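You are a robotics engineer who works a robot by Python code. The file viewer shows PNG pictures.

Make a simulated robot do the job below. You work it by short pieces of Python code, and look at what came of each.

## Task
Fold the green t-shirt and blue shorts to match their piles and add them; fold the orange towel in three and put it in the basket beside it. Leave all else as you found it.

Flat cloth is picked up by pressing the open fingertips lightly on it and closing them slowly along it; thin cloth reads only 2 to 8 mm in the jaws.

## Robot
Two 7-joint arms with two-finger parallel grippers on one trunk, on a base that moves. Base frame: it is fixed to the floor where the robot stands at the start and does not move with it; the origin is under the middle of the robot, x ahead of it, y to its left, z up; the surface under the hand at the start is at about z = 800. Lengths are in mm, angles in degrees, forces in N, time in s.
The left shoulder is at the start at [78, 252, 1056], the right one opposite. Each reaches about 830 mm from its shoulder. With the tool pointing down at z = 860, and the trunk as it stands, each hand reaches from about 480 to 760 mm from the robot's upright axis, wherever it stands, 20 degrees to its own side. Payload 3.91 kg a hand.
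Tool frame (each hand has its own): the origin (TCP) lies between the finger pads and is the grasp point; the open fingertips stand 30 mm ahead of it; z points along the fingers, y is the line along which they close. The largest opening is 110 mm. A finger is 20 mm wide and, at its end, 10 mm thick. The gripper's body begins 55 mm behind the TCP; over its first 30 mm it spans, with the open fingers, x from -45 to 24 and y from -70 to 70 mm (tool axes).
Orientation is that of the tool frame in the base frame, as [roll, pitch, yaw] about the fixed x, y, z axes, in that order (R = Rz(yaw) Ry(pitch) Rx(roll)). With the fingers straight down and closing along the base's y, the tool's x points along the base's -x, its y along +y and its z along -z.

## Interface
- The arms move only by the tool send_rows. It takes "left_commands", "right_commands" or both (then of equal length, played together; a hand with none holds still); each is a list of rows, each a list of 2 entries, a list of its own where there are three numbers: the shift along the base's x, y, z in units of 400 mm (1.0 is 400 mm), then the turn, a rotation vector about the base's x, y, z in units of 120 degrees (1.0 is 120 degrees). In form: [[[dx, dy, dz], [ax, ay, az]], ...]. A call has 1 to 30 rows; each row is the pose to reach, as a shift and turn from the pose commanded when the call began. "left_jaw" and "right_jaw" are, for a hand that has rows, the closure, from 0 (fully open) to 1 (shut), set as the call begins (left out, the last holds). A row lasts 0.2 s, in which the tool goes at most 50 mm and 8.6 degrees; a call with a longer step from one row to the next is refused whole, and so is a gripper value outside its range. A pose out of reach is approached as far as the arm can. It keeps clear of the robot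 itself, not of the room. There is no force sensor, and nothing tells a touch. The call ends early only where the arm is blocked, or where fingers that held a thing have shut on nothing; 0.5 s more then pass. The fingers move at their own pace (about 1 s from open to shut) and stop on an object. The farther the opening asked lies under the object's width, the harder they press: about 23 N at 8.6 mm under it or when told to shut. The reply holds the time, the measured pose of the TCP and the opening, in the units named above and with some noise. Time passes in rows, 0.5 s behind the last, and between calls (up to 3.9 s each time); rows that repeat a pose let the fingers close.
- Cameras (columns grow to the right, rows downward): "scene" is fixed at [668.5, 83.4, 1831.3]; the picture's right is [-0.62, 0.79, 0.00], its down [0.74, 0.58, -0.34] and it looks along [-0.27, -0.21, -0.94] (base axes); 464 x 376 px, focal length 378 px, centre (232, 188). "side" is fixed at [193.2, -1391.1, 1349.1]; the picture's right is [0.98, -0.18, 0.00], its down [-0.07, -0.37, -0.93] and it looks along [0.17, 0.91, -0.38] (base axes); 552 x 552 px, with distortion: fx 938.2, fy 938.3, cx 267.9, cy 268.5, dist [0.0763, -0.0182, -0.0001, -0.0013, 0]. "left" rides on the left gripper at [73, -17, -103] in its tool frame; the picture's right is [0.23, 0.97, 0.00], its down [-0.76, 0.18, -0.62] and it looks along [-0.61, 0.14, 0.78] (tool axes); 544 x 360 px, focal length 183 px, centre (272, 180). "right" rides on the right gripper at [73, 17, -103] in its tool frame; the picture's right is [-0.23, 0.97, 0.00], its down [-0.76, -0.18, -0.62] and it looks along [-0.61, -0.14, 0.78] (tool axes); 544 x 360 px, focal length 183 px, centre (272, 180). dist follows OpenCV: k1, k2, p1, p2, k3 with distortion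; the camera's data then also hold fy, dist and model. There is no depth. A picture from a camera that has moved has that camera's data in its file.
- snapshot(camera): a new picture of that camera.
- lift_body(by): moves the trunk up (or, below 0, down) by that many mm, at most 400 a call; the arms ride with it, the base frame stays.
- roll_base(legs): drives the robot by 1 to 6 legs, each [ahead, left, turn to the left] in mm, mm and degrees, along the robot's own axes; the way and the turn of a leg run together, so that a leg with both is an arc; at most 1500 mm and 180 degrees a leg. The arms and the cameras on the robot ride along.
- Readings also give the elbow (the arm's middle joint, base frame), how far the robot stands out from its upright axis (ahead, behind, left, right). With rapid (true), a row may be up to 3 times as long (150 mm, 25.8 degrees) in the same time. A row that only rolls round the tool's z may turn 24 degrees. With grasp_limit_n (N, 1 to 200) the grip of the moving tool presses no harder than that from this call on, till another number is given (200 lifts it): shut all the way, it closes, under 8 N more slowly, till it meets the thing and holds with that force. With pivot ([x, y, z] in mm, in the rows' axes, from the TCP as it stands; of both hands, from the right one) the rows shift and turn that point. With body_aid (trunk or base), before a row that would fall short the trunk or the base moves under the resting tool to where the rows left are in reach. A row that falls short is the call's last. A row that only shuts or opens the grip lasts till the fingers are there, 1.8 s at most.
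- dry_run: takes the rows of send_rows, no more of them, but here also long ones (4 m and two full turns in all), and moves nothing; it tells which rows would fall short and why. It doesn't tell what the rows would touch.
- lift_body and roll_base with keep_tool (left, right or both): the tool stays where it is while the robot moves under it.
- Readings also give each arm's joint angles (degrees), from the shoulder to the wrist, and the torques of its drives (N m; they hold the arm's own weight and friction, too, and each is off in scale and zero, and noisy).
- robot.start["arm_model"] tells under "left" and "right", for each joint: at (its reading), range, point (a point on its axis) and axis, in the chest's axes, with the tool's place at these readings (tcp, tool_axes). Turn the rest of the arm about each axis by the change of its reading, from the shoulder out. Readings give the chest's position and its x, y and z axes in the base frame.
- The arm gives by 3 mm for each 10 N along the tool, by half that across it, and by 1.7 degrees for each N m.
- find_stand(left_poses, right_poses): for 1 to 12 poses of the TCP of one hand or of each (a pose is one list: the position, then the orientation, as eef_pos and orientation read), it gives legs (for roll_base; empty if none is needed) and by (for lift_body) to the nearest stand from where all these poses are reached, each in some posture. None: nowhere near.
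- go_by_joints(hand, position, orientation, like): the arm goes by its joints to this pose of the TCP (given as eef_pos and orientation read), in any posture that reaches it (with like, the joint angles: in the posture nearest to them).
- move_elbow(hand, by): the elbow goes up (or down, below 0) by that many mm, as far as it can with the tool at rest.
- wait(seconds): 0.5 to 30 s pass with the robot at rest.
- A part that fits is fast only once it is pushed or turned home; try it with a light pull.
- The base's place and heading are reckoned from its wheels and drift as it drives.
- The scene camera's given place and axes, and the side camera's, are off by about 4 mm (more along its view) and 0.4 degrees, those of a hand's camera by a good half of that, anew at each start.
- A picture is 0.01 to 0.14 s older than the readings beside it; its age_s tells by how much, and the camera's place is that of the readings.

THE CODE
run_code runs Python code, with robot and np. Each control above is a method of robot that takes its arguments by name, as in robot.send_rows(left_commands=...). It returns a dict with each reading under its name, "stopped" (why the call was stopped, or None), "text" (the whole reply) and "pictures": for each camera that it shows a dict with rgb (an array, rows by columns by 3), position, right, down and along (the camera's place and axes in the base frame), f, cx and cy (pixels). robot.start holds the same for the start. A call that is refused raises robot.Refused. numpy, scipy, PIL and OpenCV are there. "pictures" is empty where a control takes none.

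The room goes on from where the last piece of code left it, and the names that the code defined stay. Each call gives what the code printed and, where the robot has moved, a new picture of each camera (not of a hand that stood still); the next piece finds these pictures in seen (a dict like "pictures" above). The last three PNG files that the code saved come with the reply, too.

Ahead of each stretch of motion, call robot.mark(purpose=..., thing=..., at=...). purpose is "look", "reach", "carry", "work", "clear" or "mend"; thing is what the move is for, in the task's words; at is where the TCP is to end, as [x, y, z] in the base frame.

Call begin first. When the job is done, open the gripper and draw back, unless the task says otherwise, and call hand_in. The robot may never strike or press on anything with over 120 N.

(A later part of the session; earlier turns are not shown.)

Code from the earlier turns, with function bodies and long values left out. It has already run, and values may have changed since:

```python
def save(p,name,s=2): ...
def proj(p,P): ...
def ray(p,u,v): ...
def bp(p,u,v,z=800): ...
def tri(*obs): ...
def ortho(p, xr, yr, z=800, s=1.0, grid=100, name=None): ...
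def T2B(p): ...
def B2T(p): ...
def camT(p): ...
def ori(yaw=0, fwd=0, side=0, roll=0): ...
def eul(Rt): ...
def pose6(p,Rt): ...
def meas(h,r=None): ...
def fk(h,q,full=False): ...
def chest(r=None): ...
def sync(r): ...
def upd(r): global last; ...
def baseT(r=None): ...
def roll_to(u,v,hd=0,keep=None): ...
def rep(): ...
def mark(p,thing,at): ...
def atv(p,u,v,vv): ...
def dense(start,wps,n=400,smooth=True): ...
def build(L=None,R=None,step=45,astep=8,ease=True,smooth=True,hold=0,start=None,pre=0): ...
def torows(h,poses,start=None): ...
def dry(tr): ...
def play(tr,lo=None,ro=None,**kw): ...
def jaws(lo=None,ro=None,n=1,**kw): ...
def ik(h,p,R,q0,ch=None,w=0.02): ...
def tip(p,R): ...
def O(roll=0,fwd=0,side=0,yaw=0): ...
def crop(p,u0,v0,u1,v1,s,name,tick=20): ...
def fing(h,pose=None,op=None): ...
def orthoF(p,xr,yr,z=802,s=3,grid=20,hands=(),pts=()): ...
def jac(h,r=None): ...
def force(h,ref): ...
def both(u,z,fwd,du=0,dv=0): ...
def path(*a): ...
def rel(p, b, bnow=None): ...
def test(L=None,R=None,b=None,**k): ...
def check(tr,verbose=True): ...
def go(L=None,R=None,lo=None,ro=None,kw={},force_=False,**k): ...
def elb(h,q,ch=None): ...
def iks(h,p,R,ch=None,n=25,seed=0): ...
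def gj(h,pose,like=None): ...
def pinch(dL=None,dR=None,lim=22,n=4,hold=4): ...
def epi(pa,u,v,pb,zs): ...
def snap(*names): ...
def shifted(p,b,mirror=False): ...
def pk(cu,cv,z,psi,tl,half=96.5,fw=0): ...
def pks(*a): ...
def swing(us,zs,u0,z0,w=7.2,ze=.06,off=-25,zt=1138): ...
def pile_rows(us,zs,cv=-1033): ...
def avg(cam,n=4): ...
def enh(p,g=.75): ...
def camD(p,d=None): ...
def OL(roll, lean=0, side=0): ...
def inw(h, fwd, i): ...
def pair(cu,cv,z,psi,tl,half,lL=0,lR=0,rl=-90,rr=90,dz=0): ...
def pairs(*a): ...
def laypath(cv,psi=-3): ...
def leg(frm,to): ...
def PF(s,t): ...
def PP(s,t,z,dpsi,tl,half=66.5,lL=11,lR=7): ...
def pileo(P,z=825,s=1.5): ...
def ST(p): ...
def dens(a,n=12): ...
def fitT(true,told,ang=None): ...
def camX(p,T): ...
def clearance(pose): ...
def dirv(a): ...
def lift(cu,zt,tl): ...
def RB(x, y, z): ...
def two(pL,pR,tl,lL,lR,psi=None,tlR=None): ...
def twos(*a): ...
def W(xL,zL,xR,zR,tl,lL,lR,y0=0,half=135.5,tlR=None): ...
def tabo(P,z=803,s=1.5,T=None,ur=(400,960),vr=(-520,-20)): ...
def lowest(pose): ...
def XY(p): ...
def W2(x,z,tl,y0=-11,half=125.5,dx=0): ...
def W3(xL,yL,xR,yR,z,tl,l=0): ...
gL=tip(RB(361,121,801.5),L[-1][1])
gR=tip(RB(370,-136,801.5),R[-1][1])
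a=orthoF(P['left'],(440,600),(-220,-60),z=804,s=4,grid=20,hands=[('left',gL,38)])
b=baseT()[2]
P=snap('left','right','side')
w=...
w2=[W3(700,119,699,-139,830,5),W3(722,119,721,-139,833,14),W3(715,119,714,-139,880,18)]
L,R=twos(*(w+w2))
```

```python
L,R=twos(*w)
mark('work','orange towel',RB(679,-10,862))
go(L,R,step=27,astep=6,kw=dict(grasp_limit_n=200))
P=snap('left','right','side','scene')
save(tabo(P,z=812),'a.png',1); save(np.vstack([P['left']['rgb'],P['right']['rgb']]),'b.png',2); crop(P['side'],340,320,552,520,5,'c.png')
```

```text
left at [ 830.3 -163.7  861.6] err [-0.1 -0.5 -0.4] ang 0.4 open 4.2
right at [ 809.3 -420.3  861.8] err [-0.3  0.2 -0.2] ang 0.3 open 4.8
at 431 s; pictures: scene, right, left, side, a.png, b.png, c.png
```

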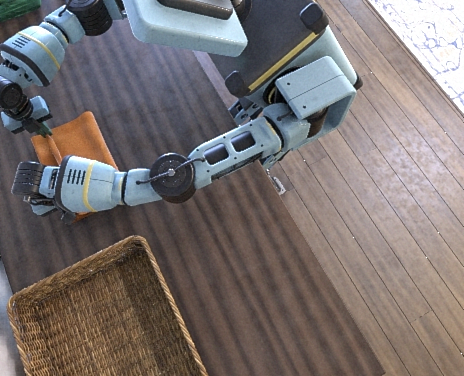

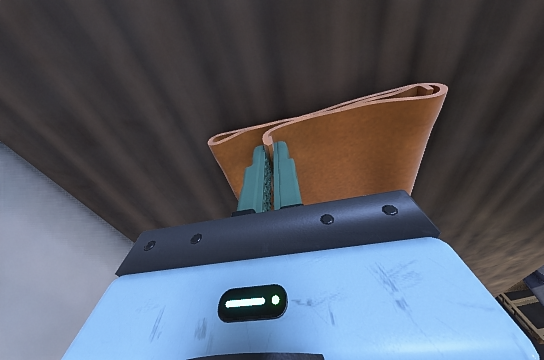

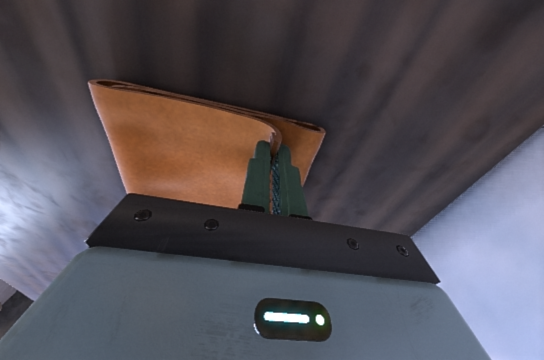

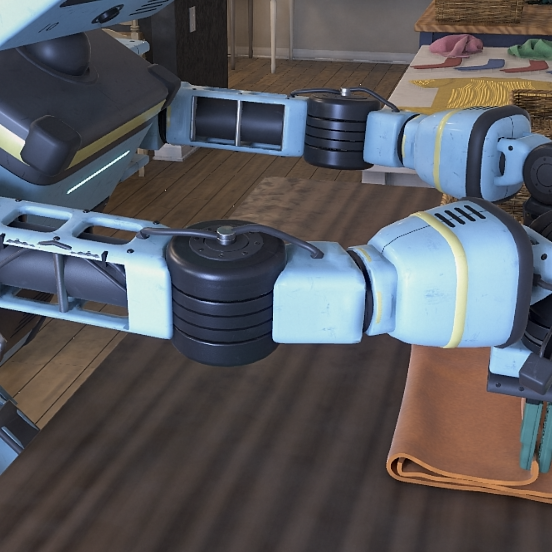

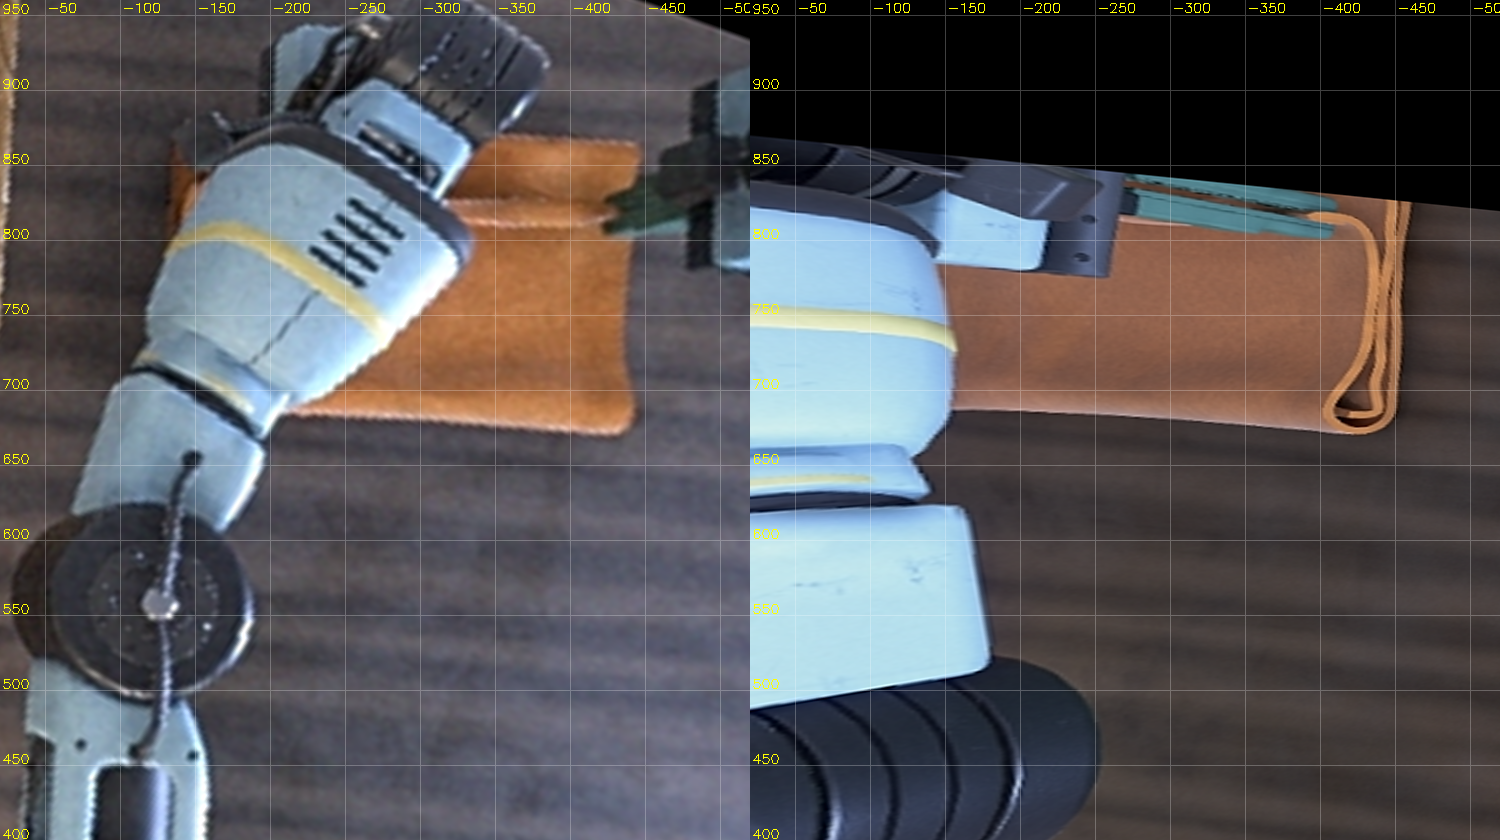

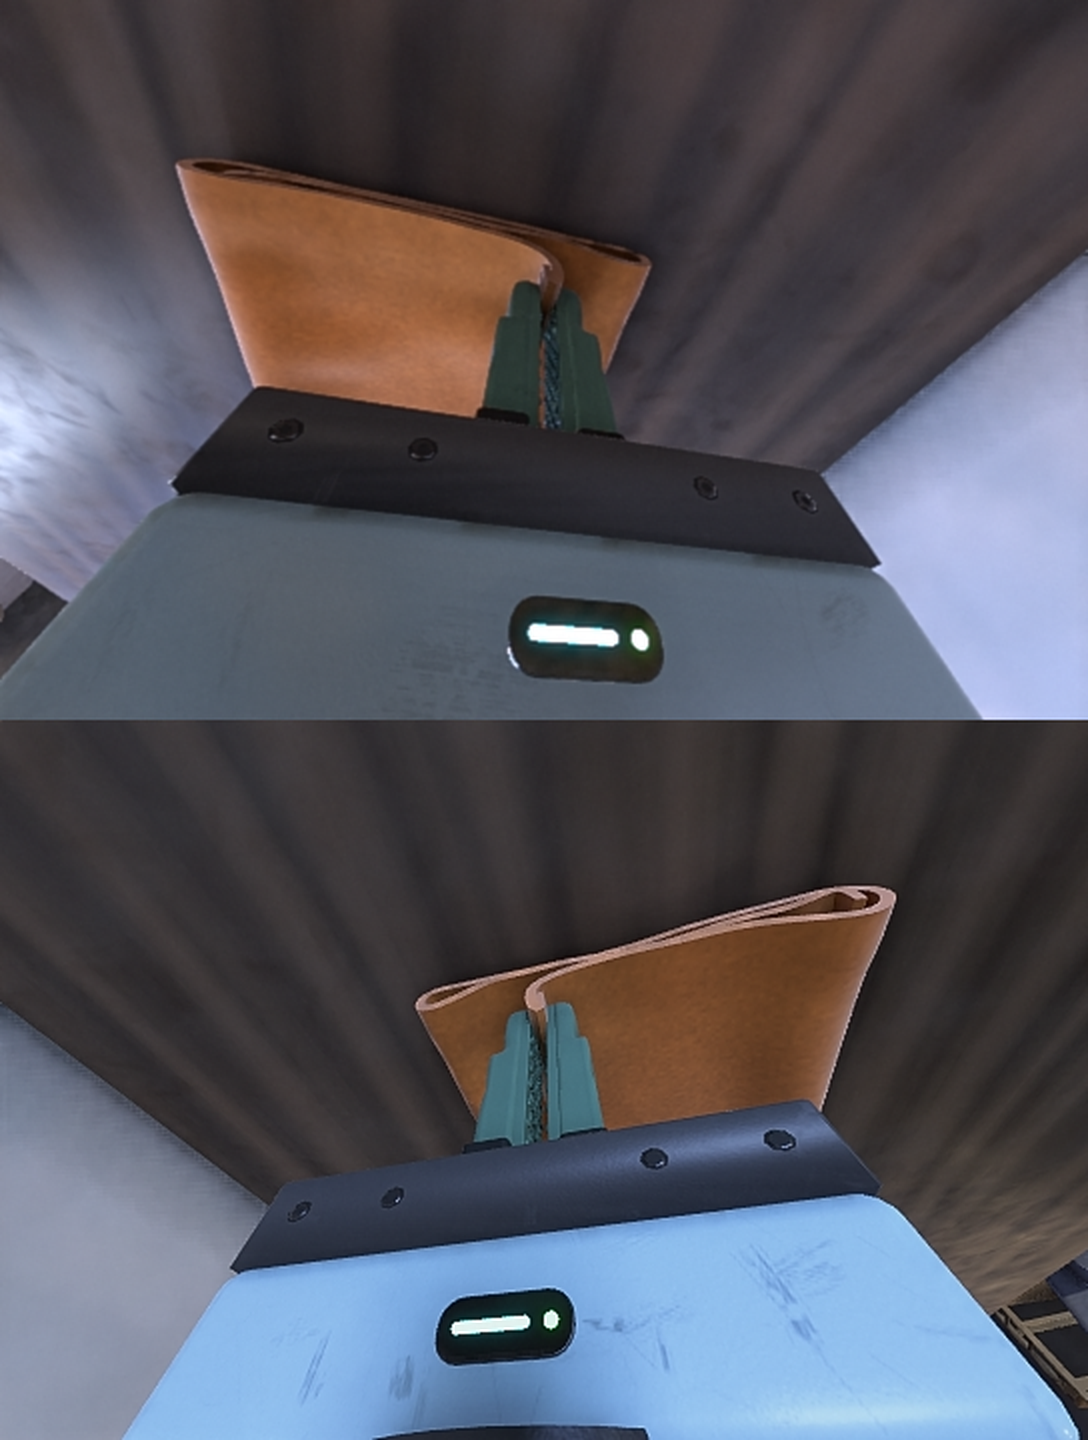

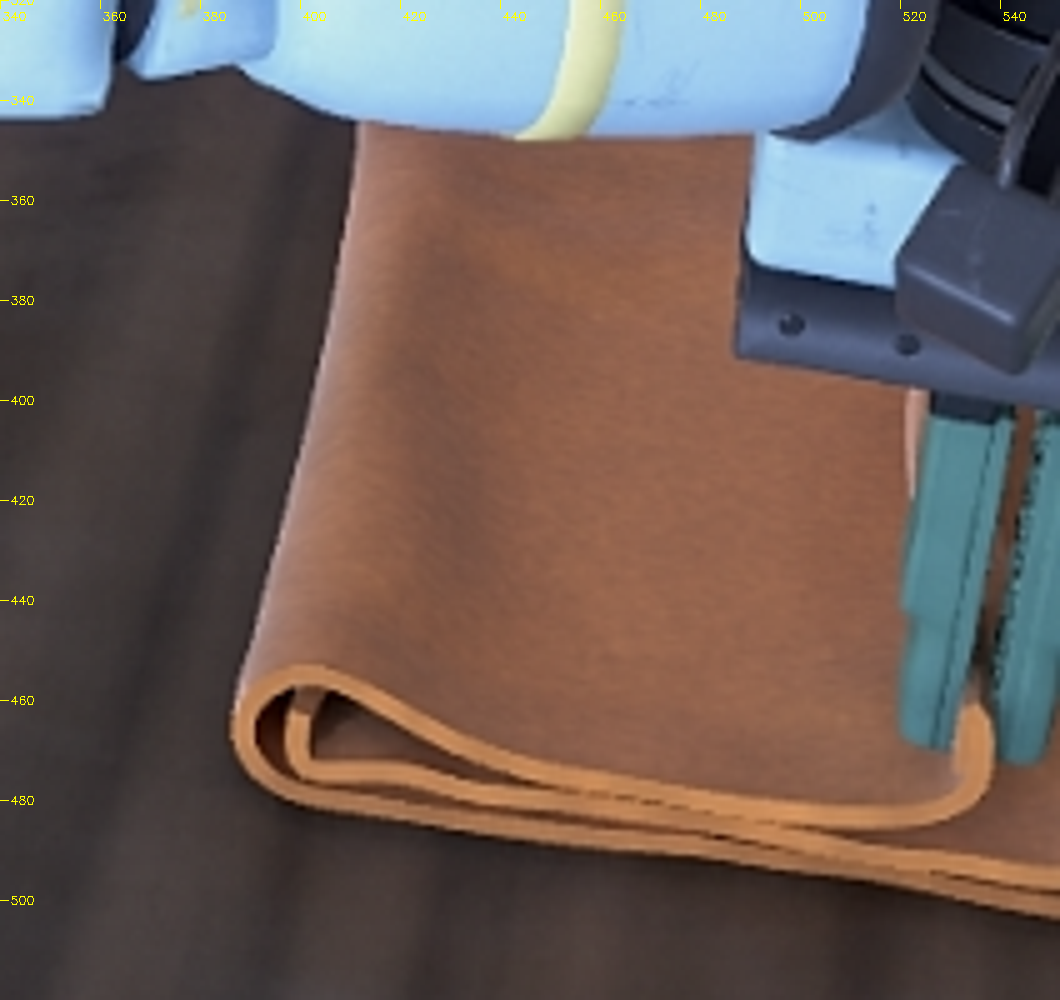

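```python
L,R=twos(W3(687,119,686,-139,826,0)); go(L,R,step=10)
mark('clear','orange towel',RB(700,-10,905))
jaws(30,30)
L,R=twos(W3(708,119,707,-139,826,7),W3(734,119,733,-139,829,16),W3(722,119,721,-139,875,18),W3(630,118,632,-138,895,8),W3(560,117,564,-138,872,4))
mark('reach','orange towel',RB(555,-10,832))
go(L,R,step=26,astep=6)
P=snap('left','right','side','scene')
save(tabo(P,z=812),'a.png',1); save(np.vstack([P['left']['rgb'],P['right']['rgb']]),'b.png',2); crop(P['side'],340,320,552,520,5,'c.png')
```

```text
left at [ 837.7 -163.9  855.7] err [-0.  -0.1 -0.3] ang 0.3 open 4.2
right at [ 817.1 -420.8  856.8] err [0.1 0.2 0.8] ang 0.3 open 4.8
left at [ 838.1 -164.1  855.6] err [ 0.4 -0.2 -0.4] ang 0.4 open 30.3
right at [ 817.1 -420.9  856.1] err [0.1 0.2 0.1] ang 0.3 open 29.8
left at [ 708.5 -156.3  901.4] err [-0.4 -0.4 -0.5] ang 0.2 open 30.3
right at [ 693.5 -410.6  902.2] err [ 0.2 -0.1  0.3] ang 0.4 open 29.8
at 436 s; pictures: scene, right, left, side, a.png, b.png, c.png
```

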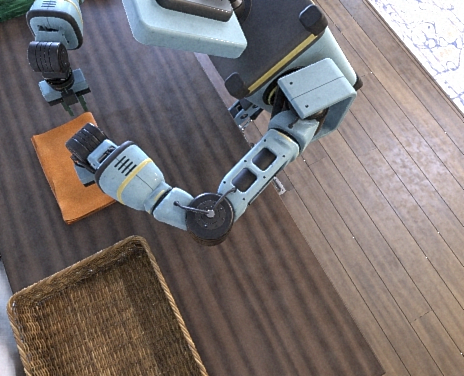

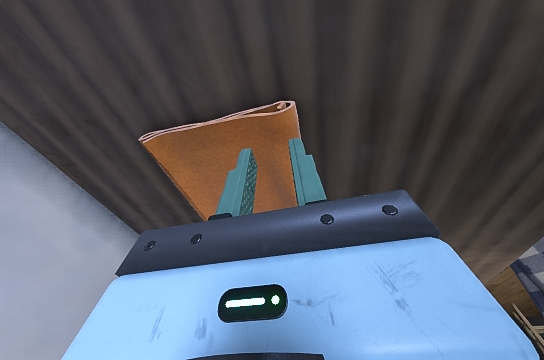

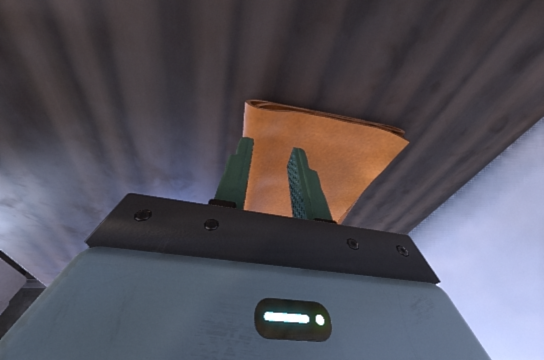

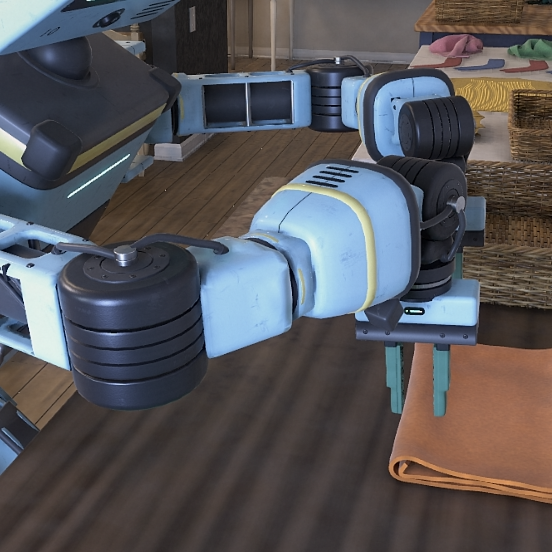

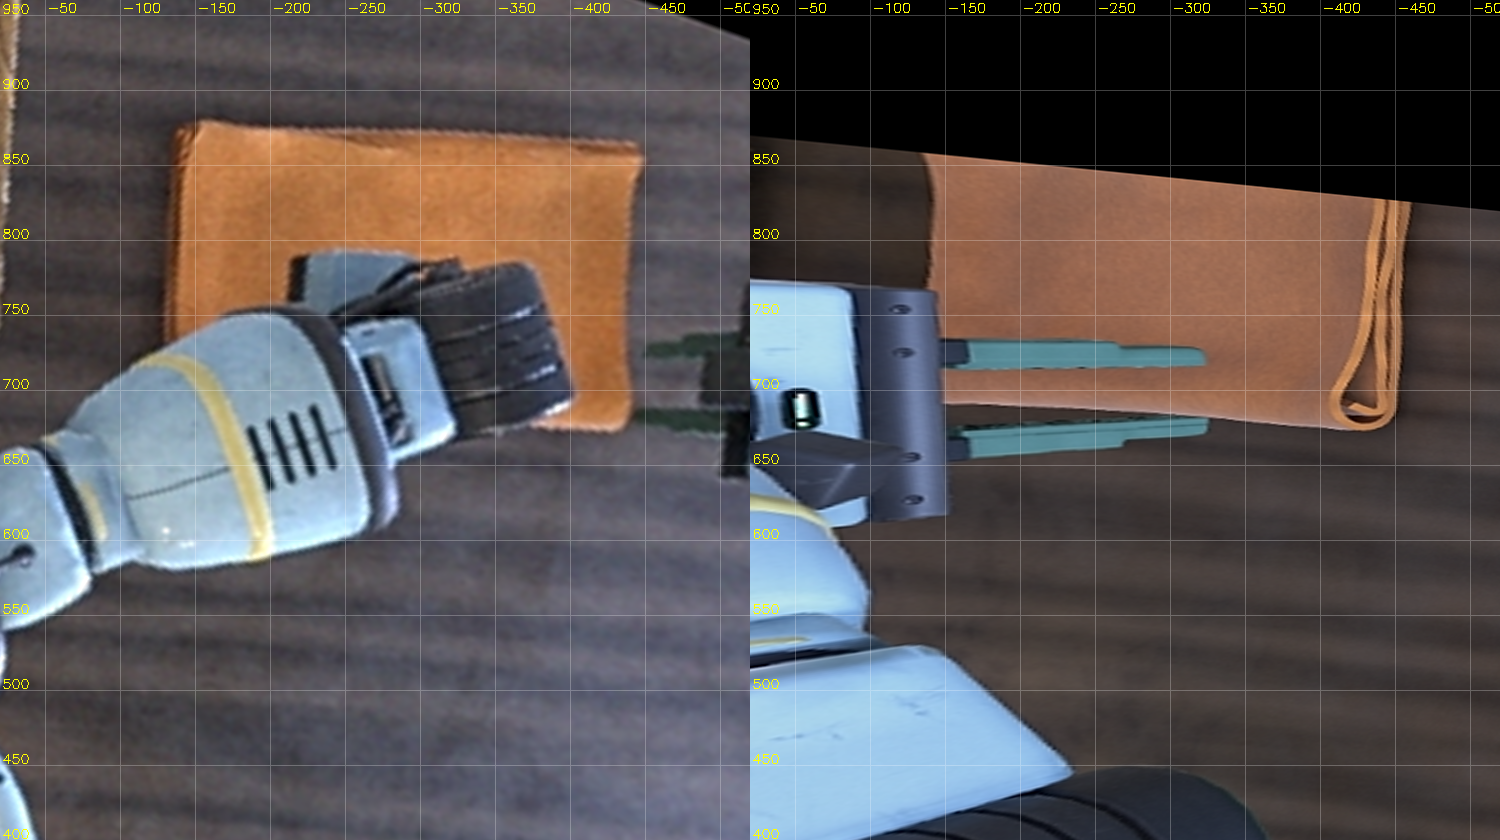

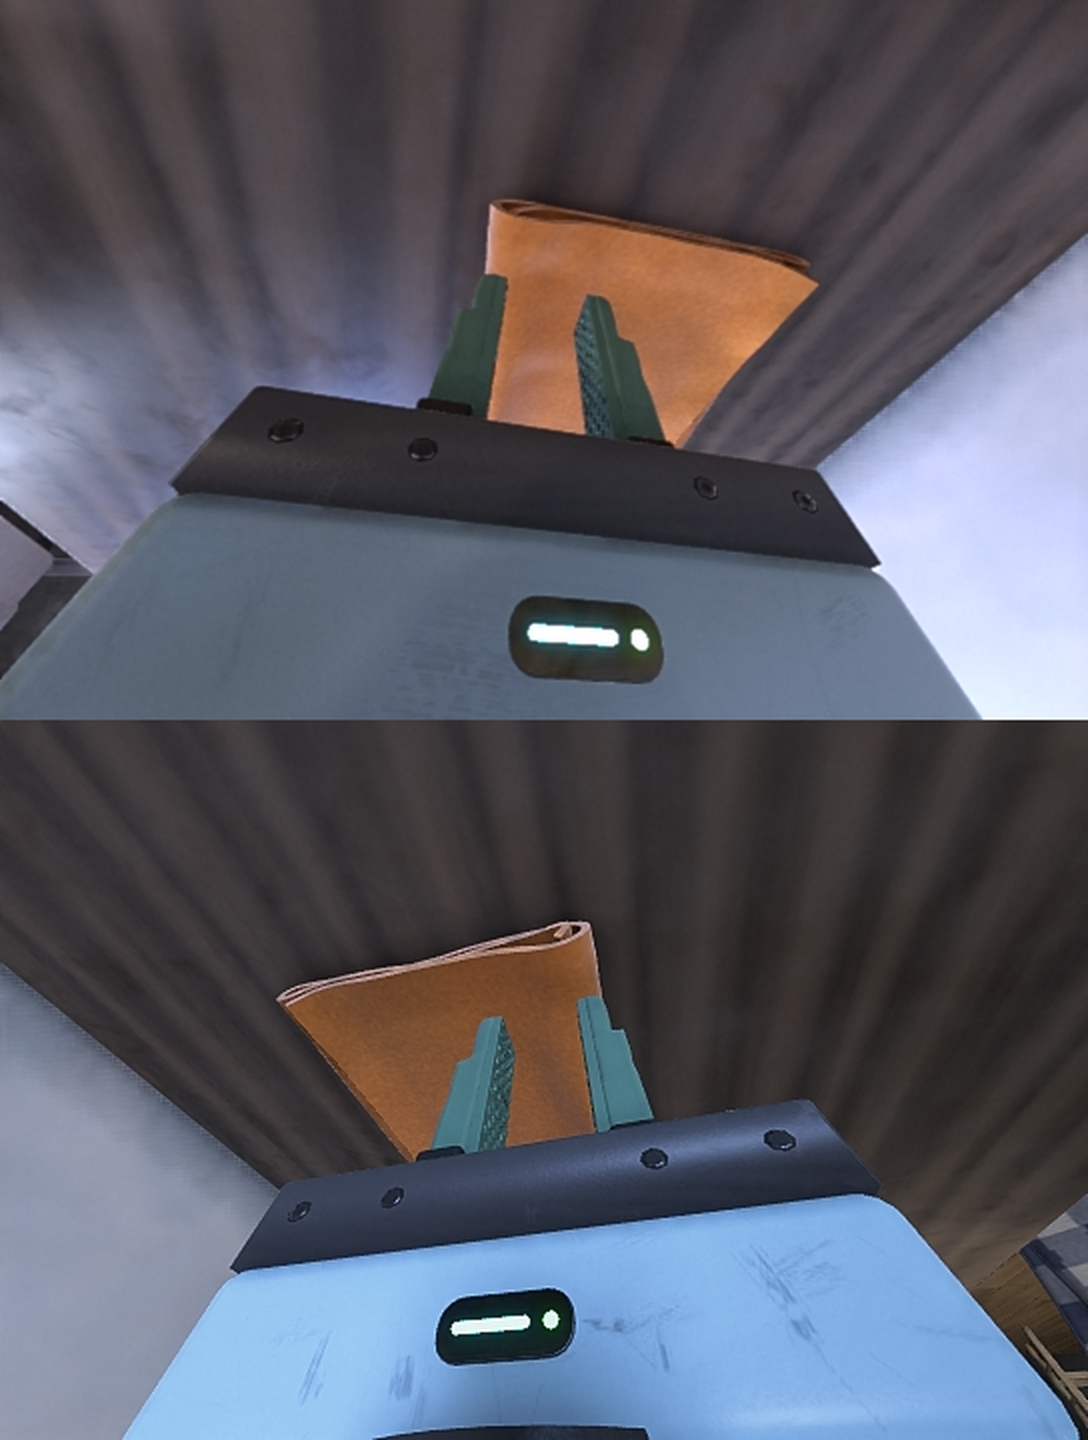

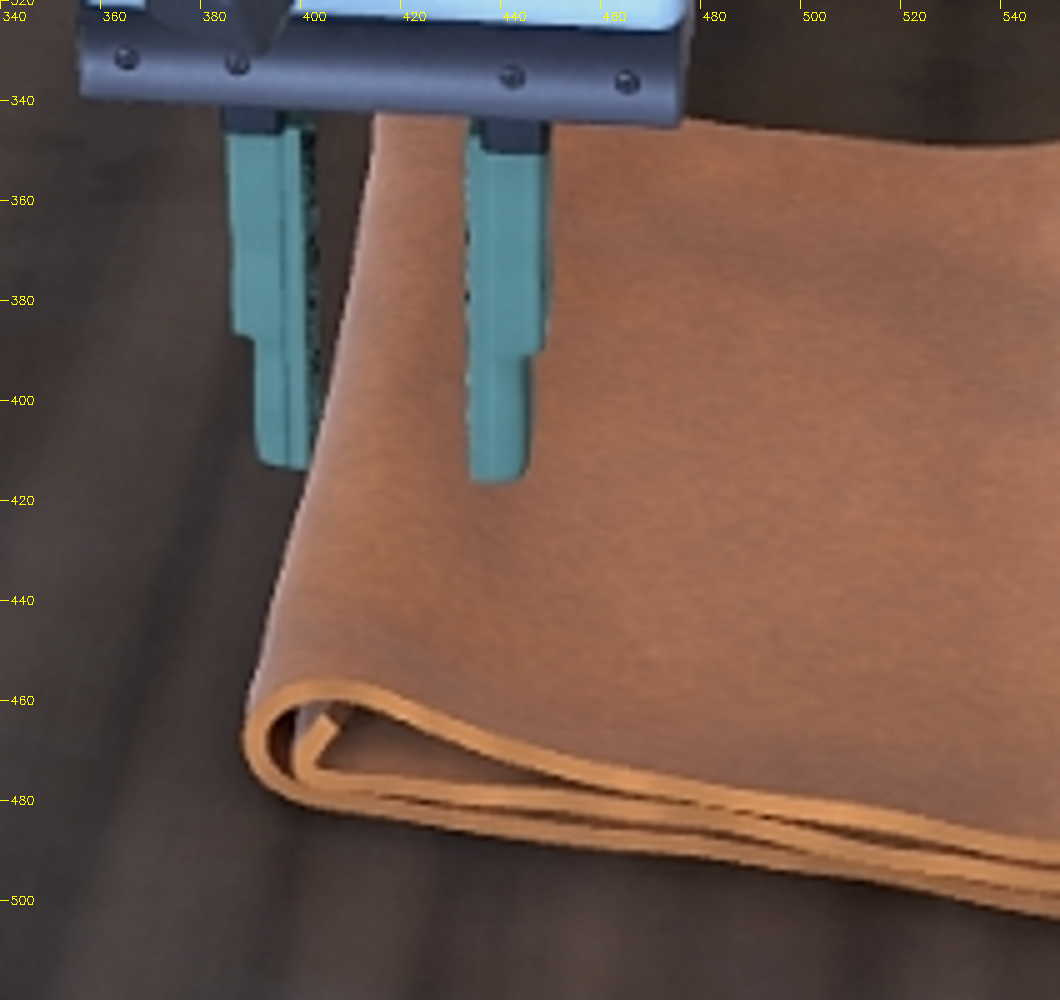

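```python
L,R=twos(W3(567,102,570,-122,806.5,9))
a=orthoF(P['left'],(640,800),(-240,-80),z=812,s=4,grid=20,hands=[('left',L[0],60)]); b=orthoF(P['right'],(630,790),(-480,-320),z=812,s=4,grid=20,hands=[('right',R[0],60)])
save(np.hstack([a,b]),'b.png',1)
cl=camT(P['left']); cr=camT(P['right'])
print(XY(bp(cl,245,104,812)),XY(bp(cl,245,135,812)),XY(bp(cr,295,104,812)),XY(bp(cr,299,135,812)))
```

```text
[533.4 130.6 812. ] [538.   97.4 812. ] [ 541.6 -152.3  812. ] [ 542.4 -118.3  812. ]
at 436 s; pictures: b.png
```

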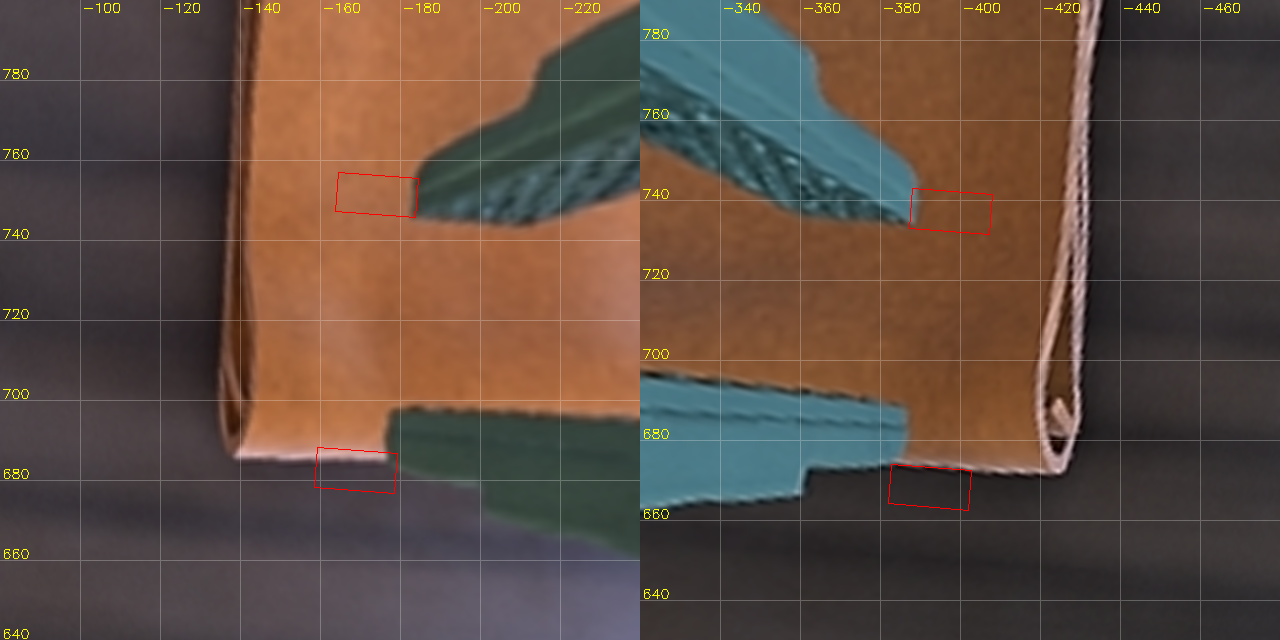

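```python
L,R=twos(W3(560,104,565,-124,840,8),W3(560,102,565,-122,806.5,9))
mark('reach','orange towel',RB(558,-10,836))
go(L,R,lo=60,ro=60,step=14,hold=1)
P=snap('left','right','side')
save(np.vstack([crop(P['left'],150,60,400,220,4,None),crop(P['right'],150,60,400,220,4,None)]),'b.png',1); crop(P['side'],340,380,552,520,5,'c.png')
```

```text
left at [ 705.2 -170.8  836.4] err [ 0.1 -0.2  0.3] ang 0.2 open 60.4
right at [ 693.2 -393.9  836.5] err [0.2 0.5 0.4] ang 0.2 open 59.8
at 438 s; pictures: scene, right, left, side, b.png, c.png
```

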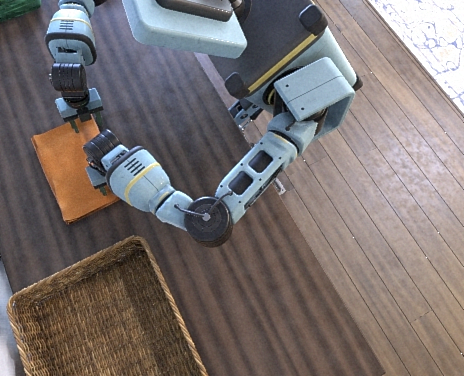

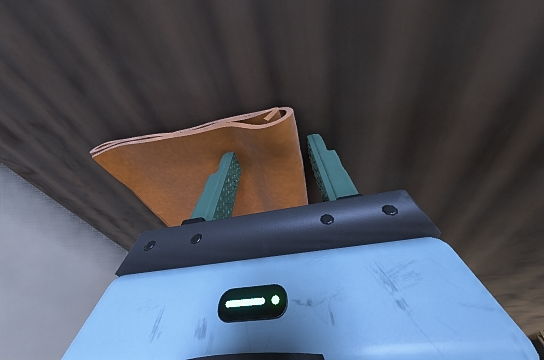

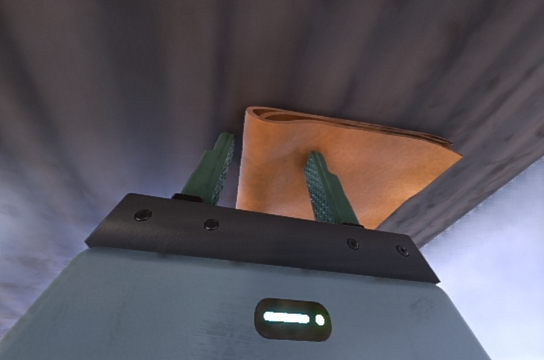

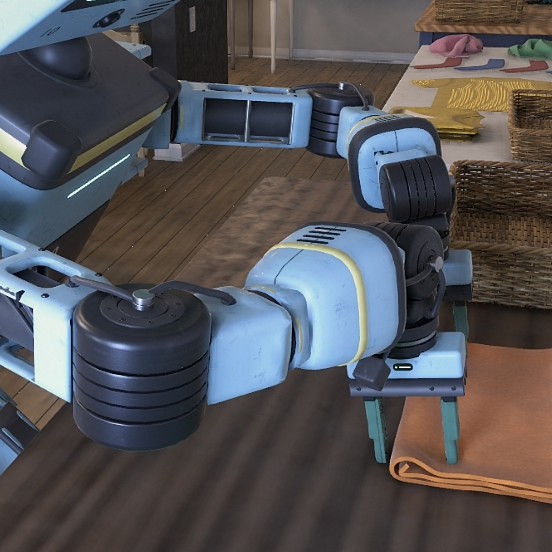

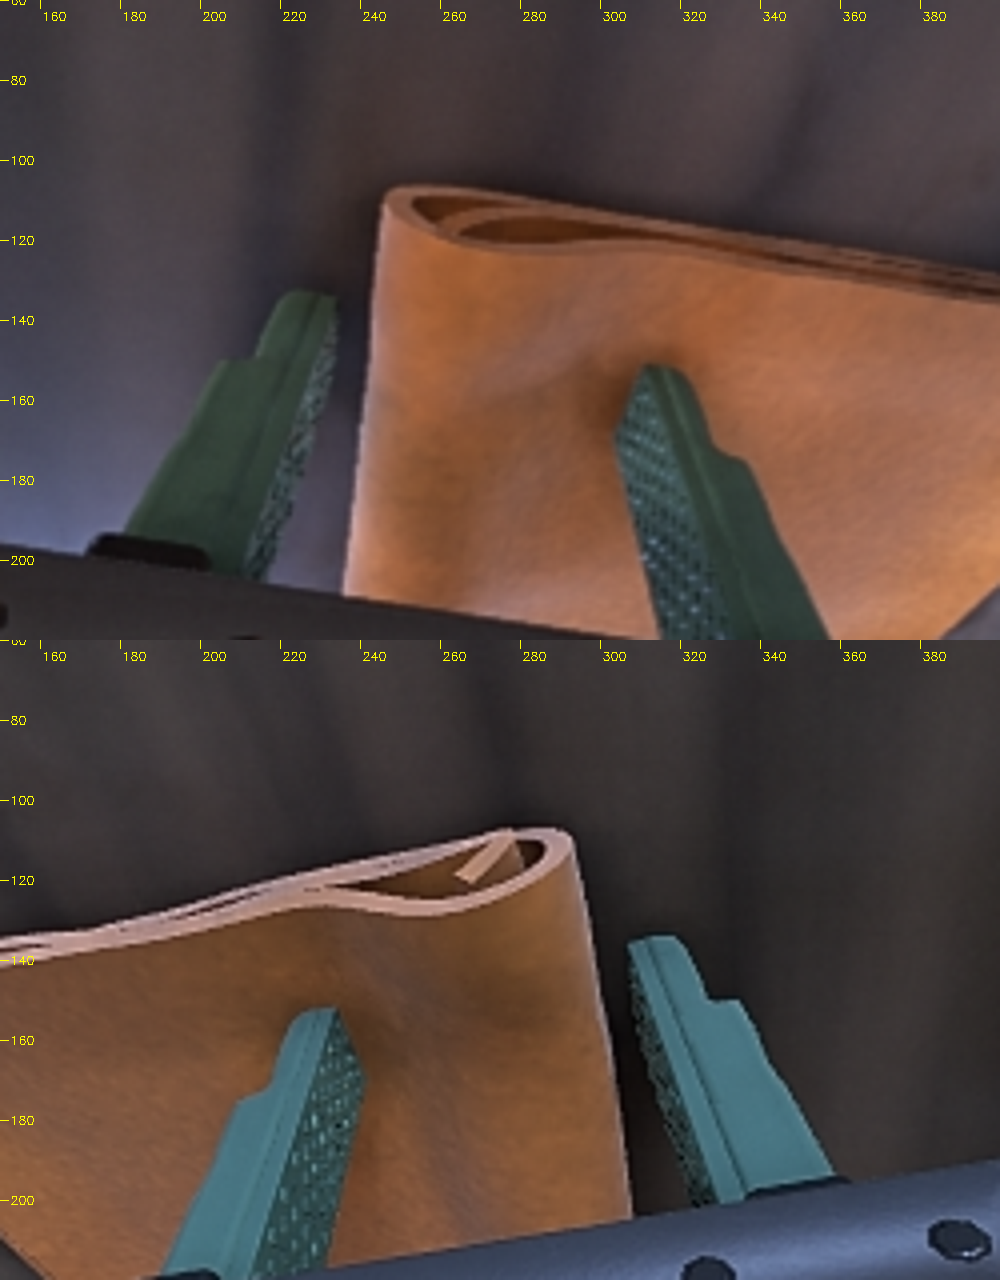

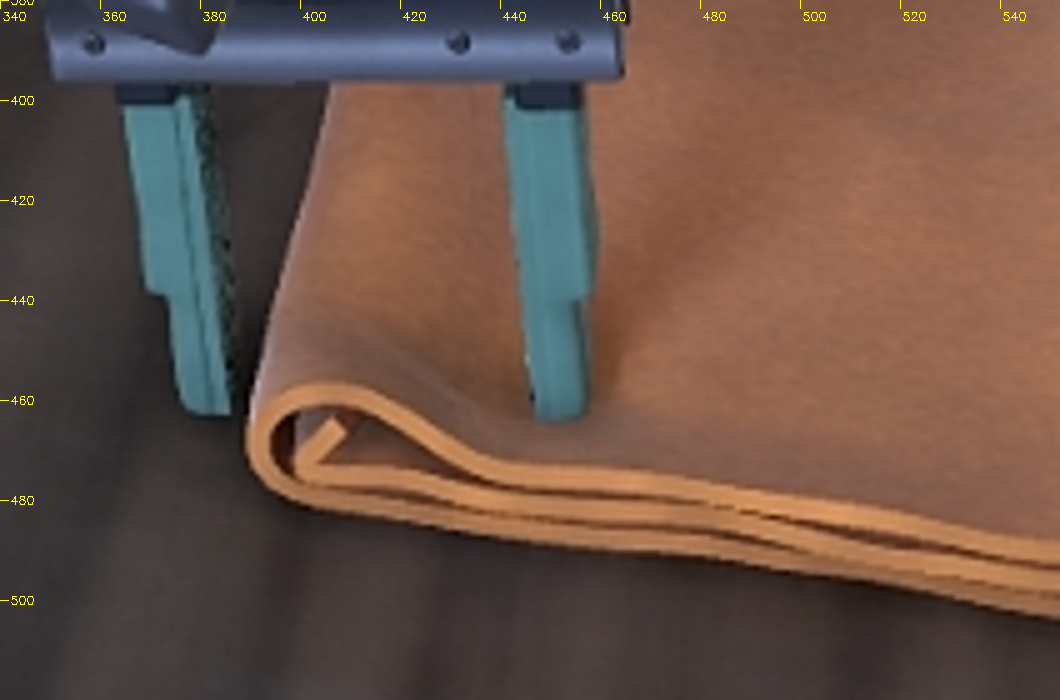

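```python
rows=[twos(W3(560+23*f,102,565+23*f,-122,806.5+0.5*f,9+13*f)) for f in (0.25,0.5,0.75,1,1,1,1,1)]
tr={'left':[r_[0][0] for r_ in rows],'right':[r_[1][0] for r_ in rows]}
assert check(tr)
play(tr,0,0,grasp_limit_n=22)
P=snap('left','right','side')
save(np.vstack([crop(P['left'],150,60,400,220,4,None),crop(P['right'],150,60,400,220,4,None)]),'b.png',1); crop(P['side'],340,380,552,520,5,'c.png')
```

```text
left at [ 721.4 -172.4  835.3] err [-0.2 -0.5  0.5] ang 0.3 open 14.1
right at [ 708.8 -394.6  836.5] err [-0.5  1.1  1.7] ang 0.3 open 10.7
at 440 s; pictures: scene, right, left, side, b.png, c.png
```

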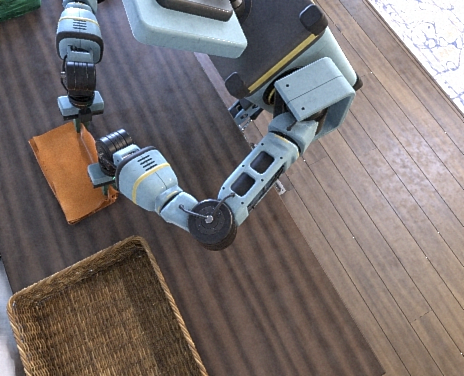

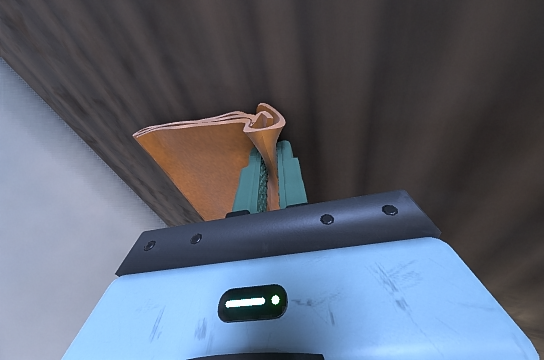

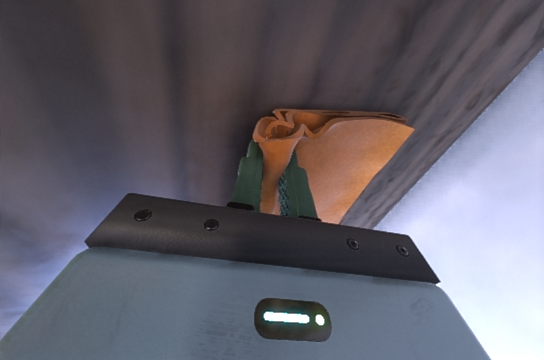

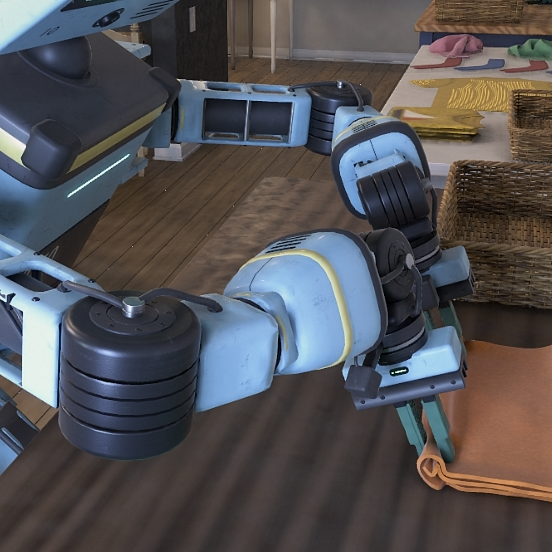

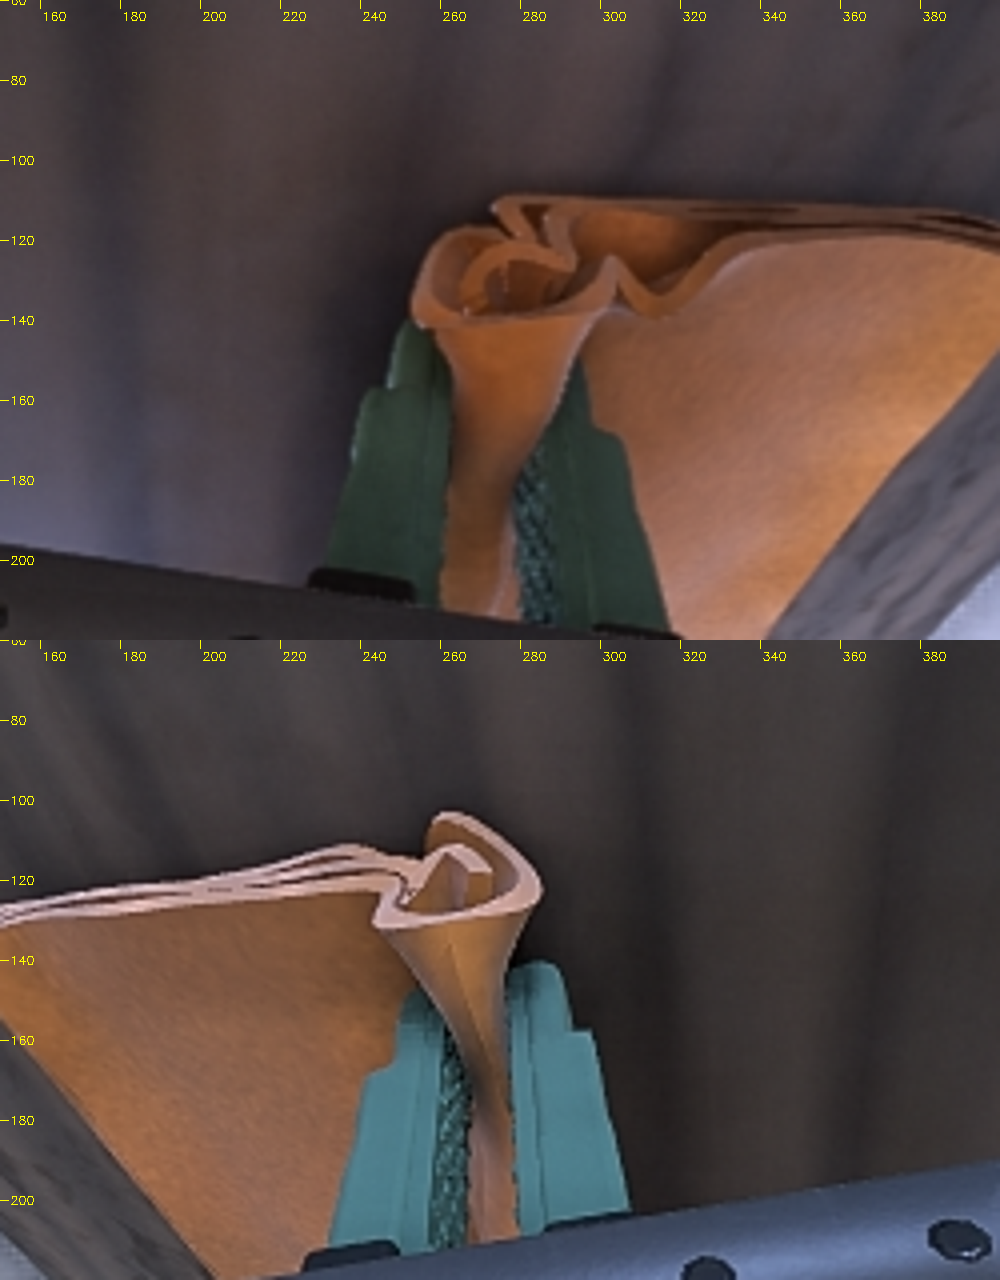

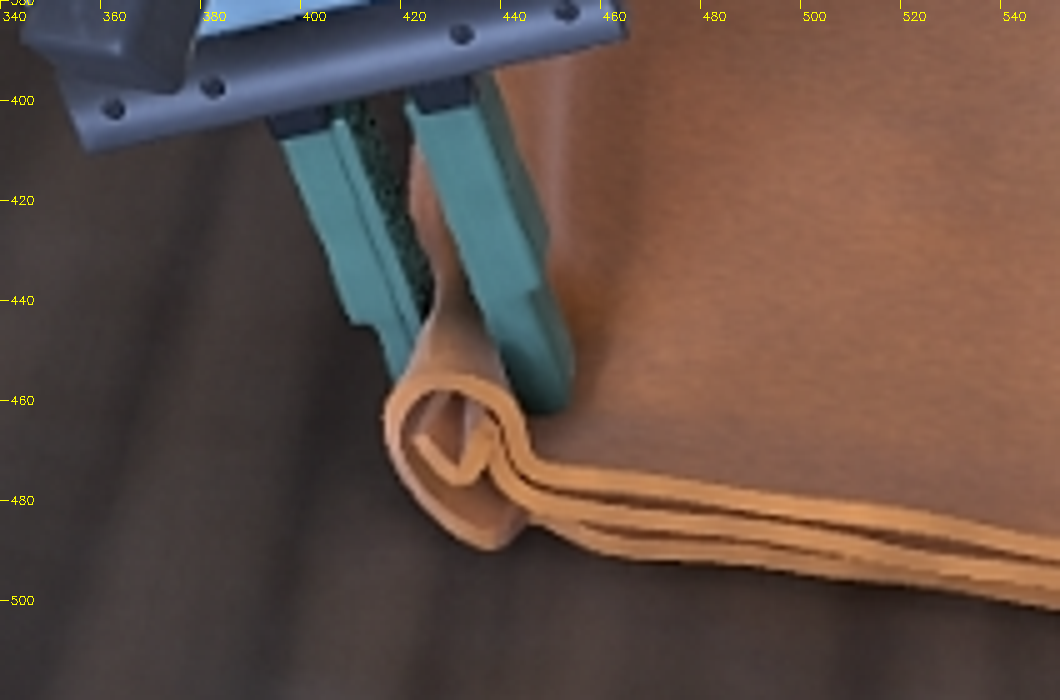

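```python
L,R=twos(W3(596,102,600,-122,850,23),W3(645,102,647,-122,950,28),W3(670,102,670,-122,1090,38))
mark('carry','orange towel',RB(652,-10,1113))
go(L,R,step=30,astep=6,kw=dict(grasp_limit_n=200),hold=1)
P=snap('left','right','side','scene')
save(np.vstack([P['left']['rgb'],P['right']['rgb']]),'b.png',2); save(P['side'],'c.png',2)
```

```text
left at [ 801.8 -178.6 1113.9] err [ 0.7 -0.5  0.3] ang 0.3 open 13.8
right at [ 784.4 -400.9 1113.1] err [ 0.5  0.5 -0.5] ang 0.1 open 10.4
at 444 s; pictures: scene, right, left, side, b.png, c.png
```

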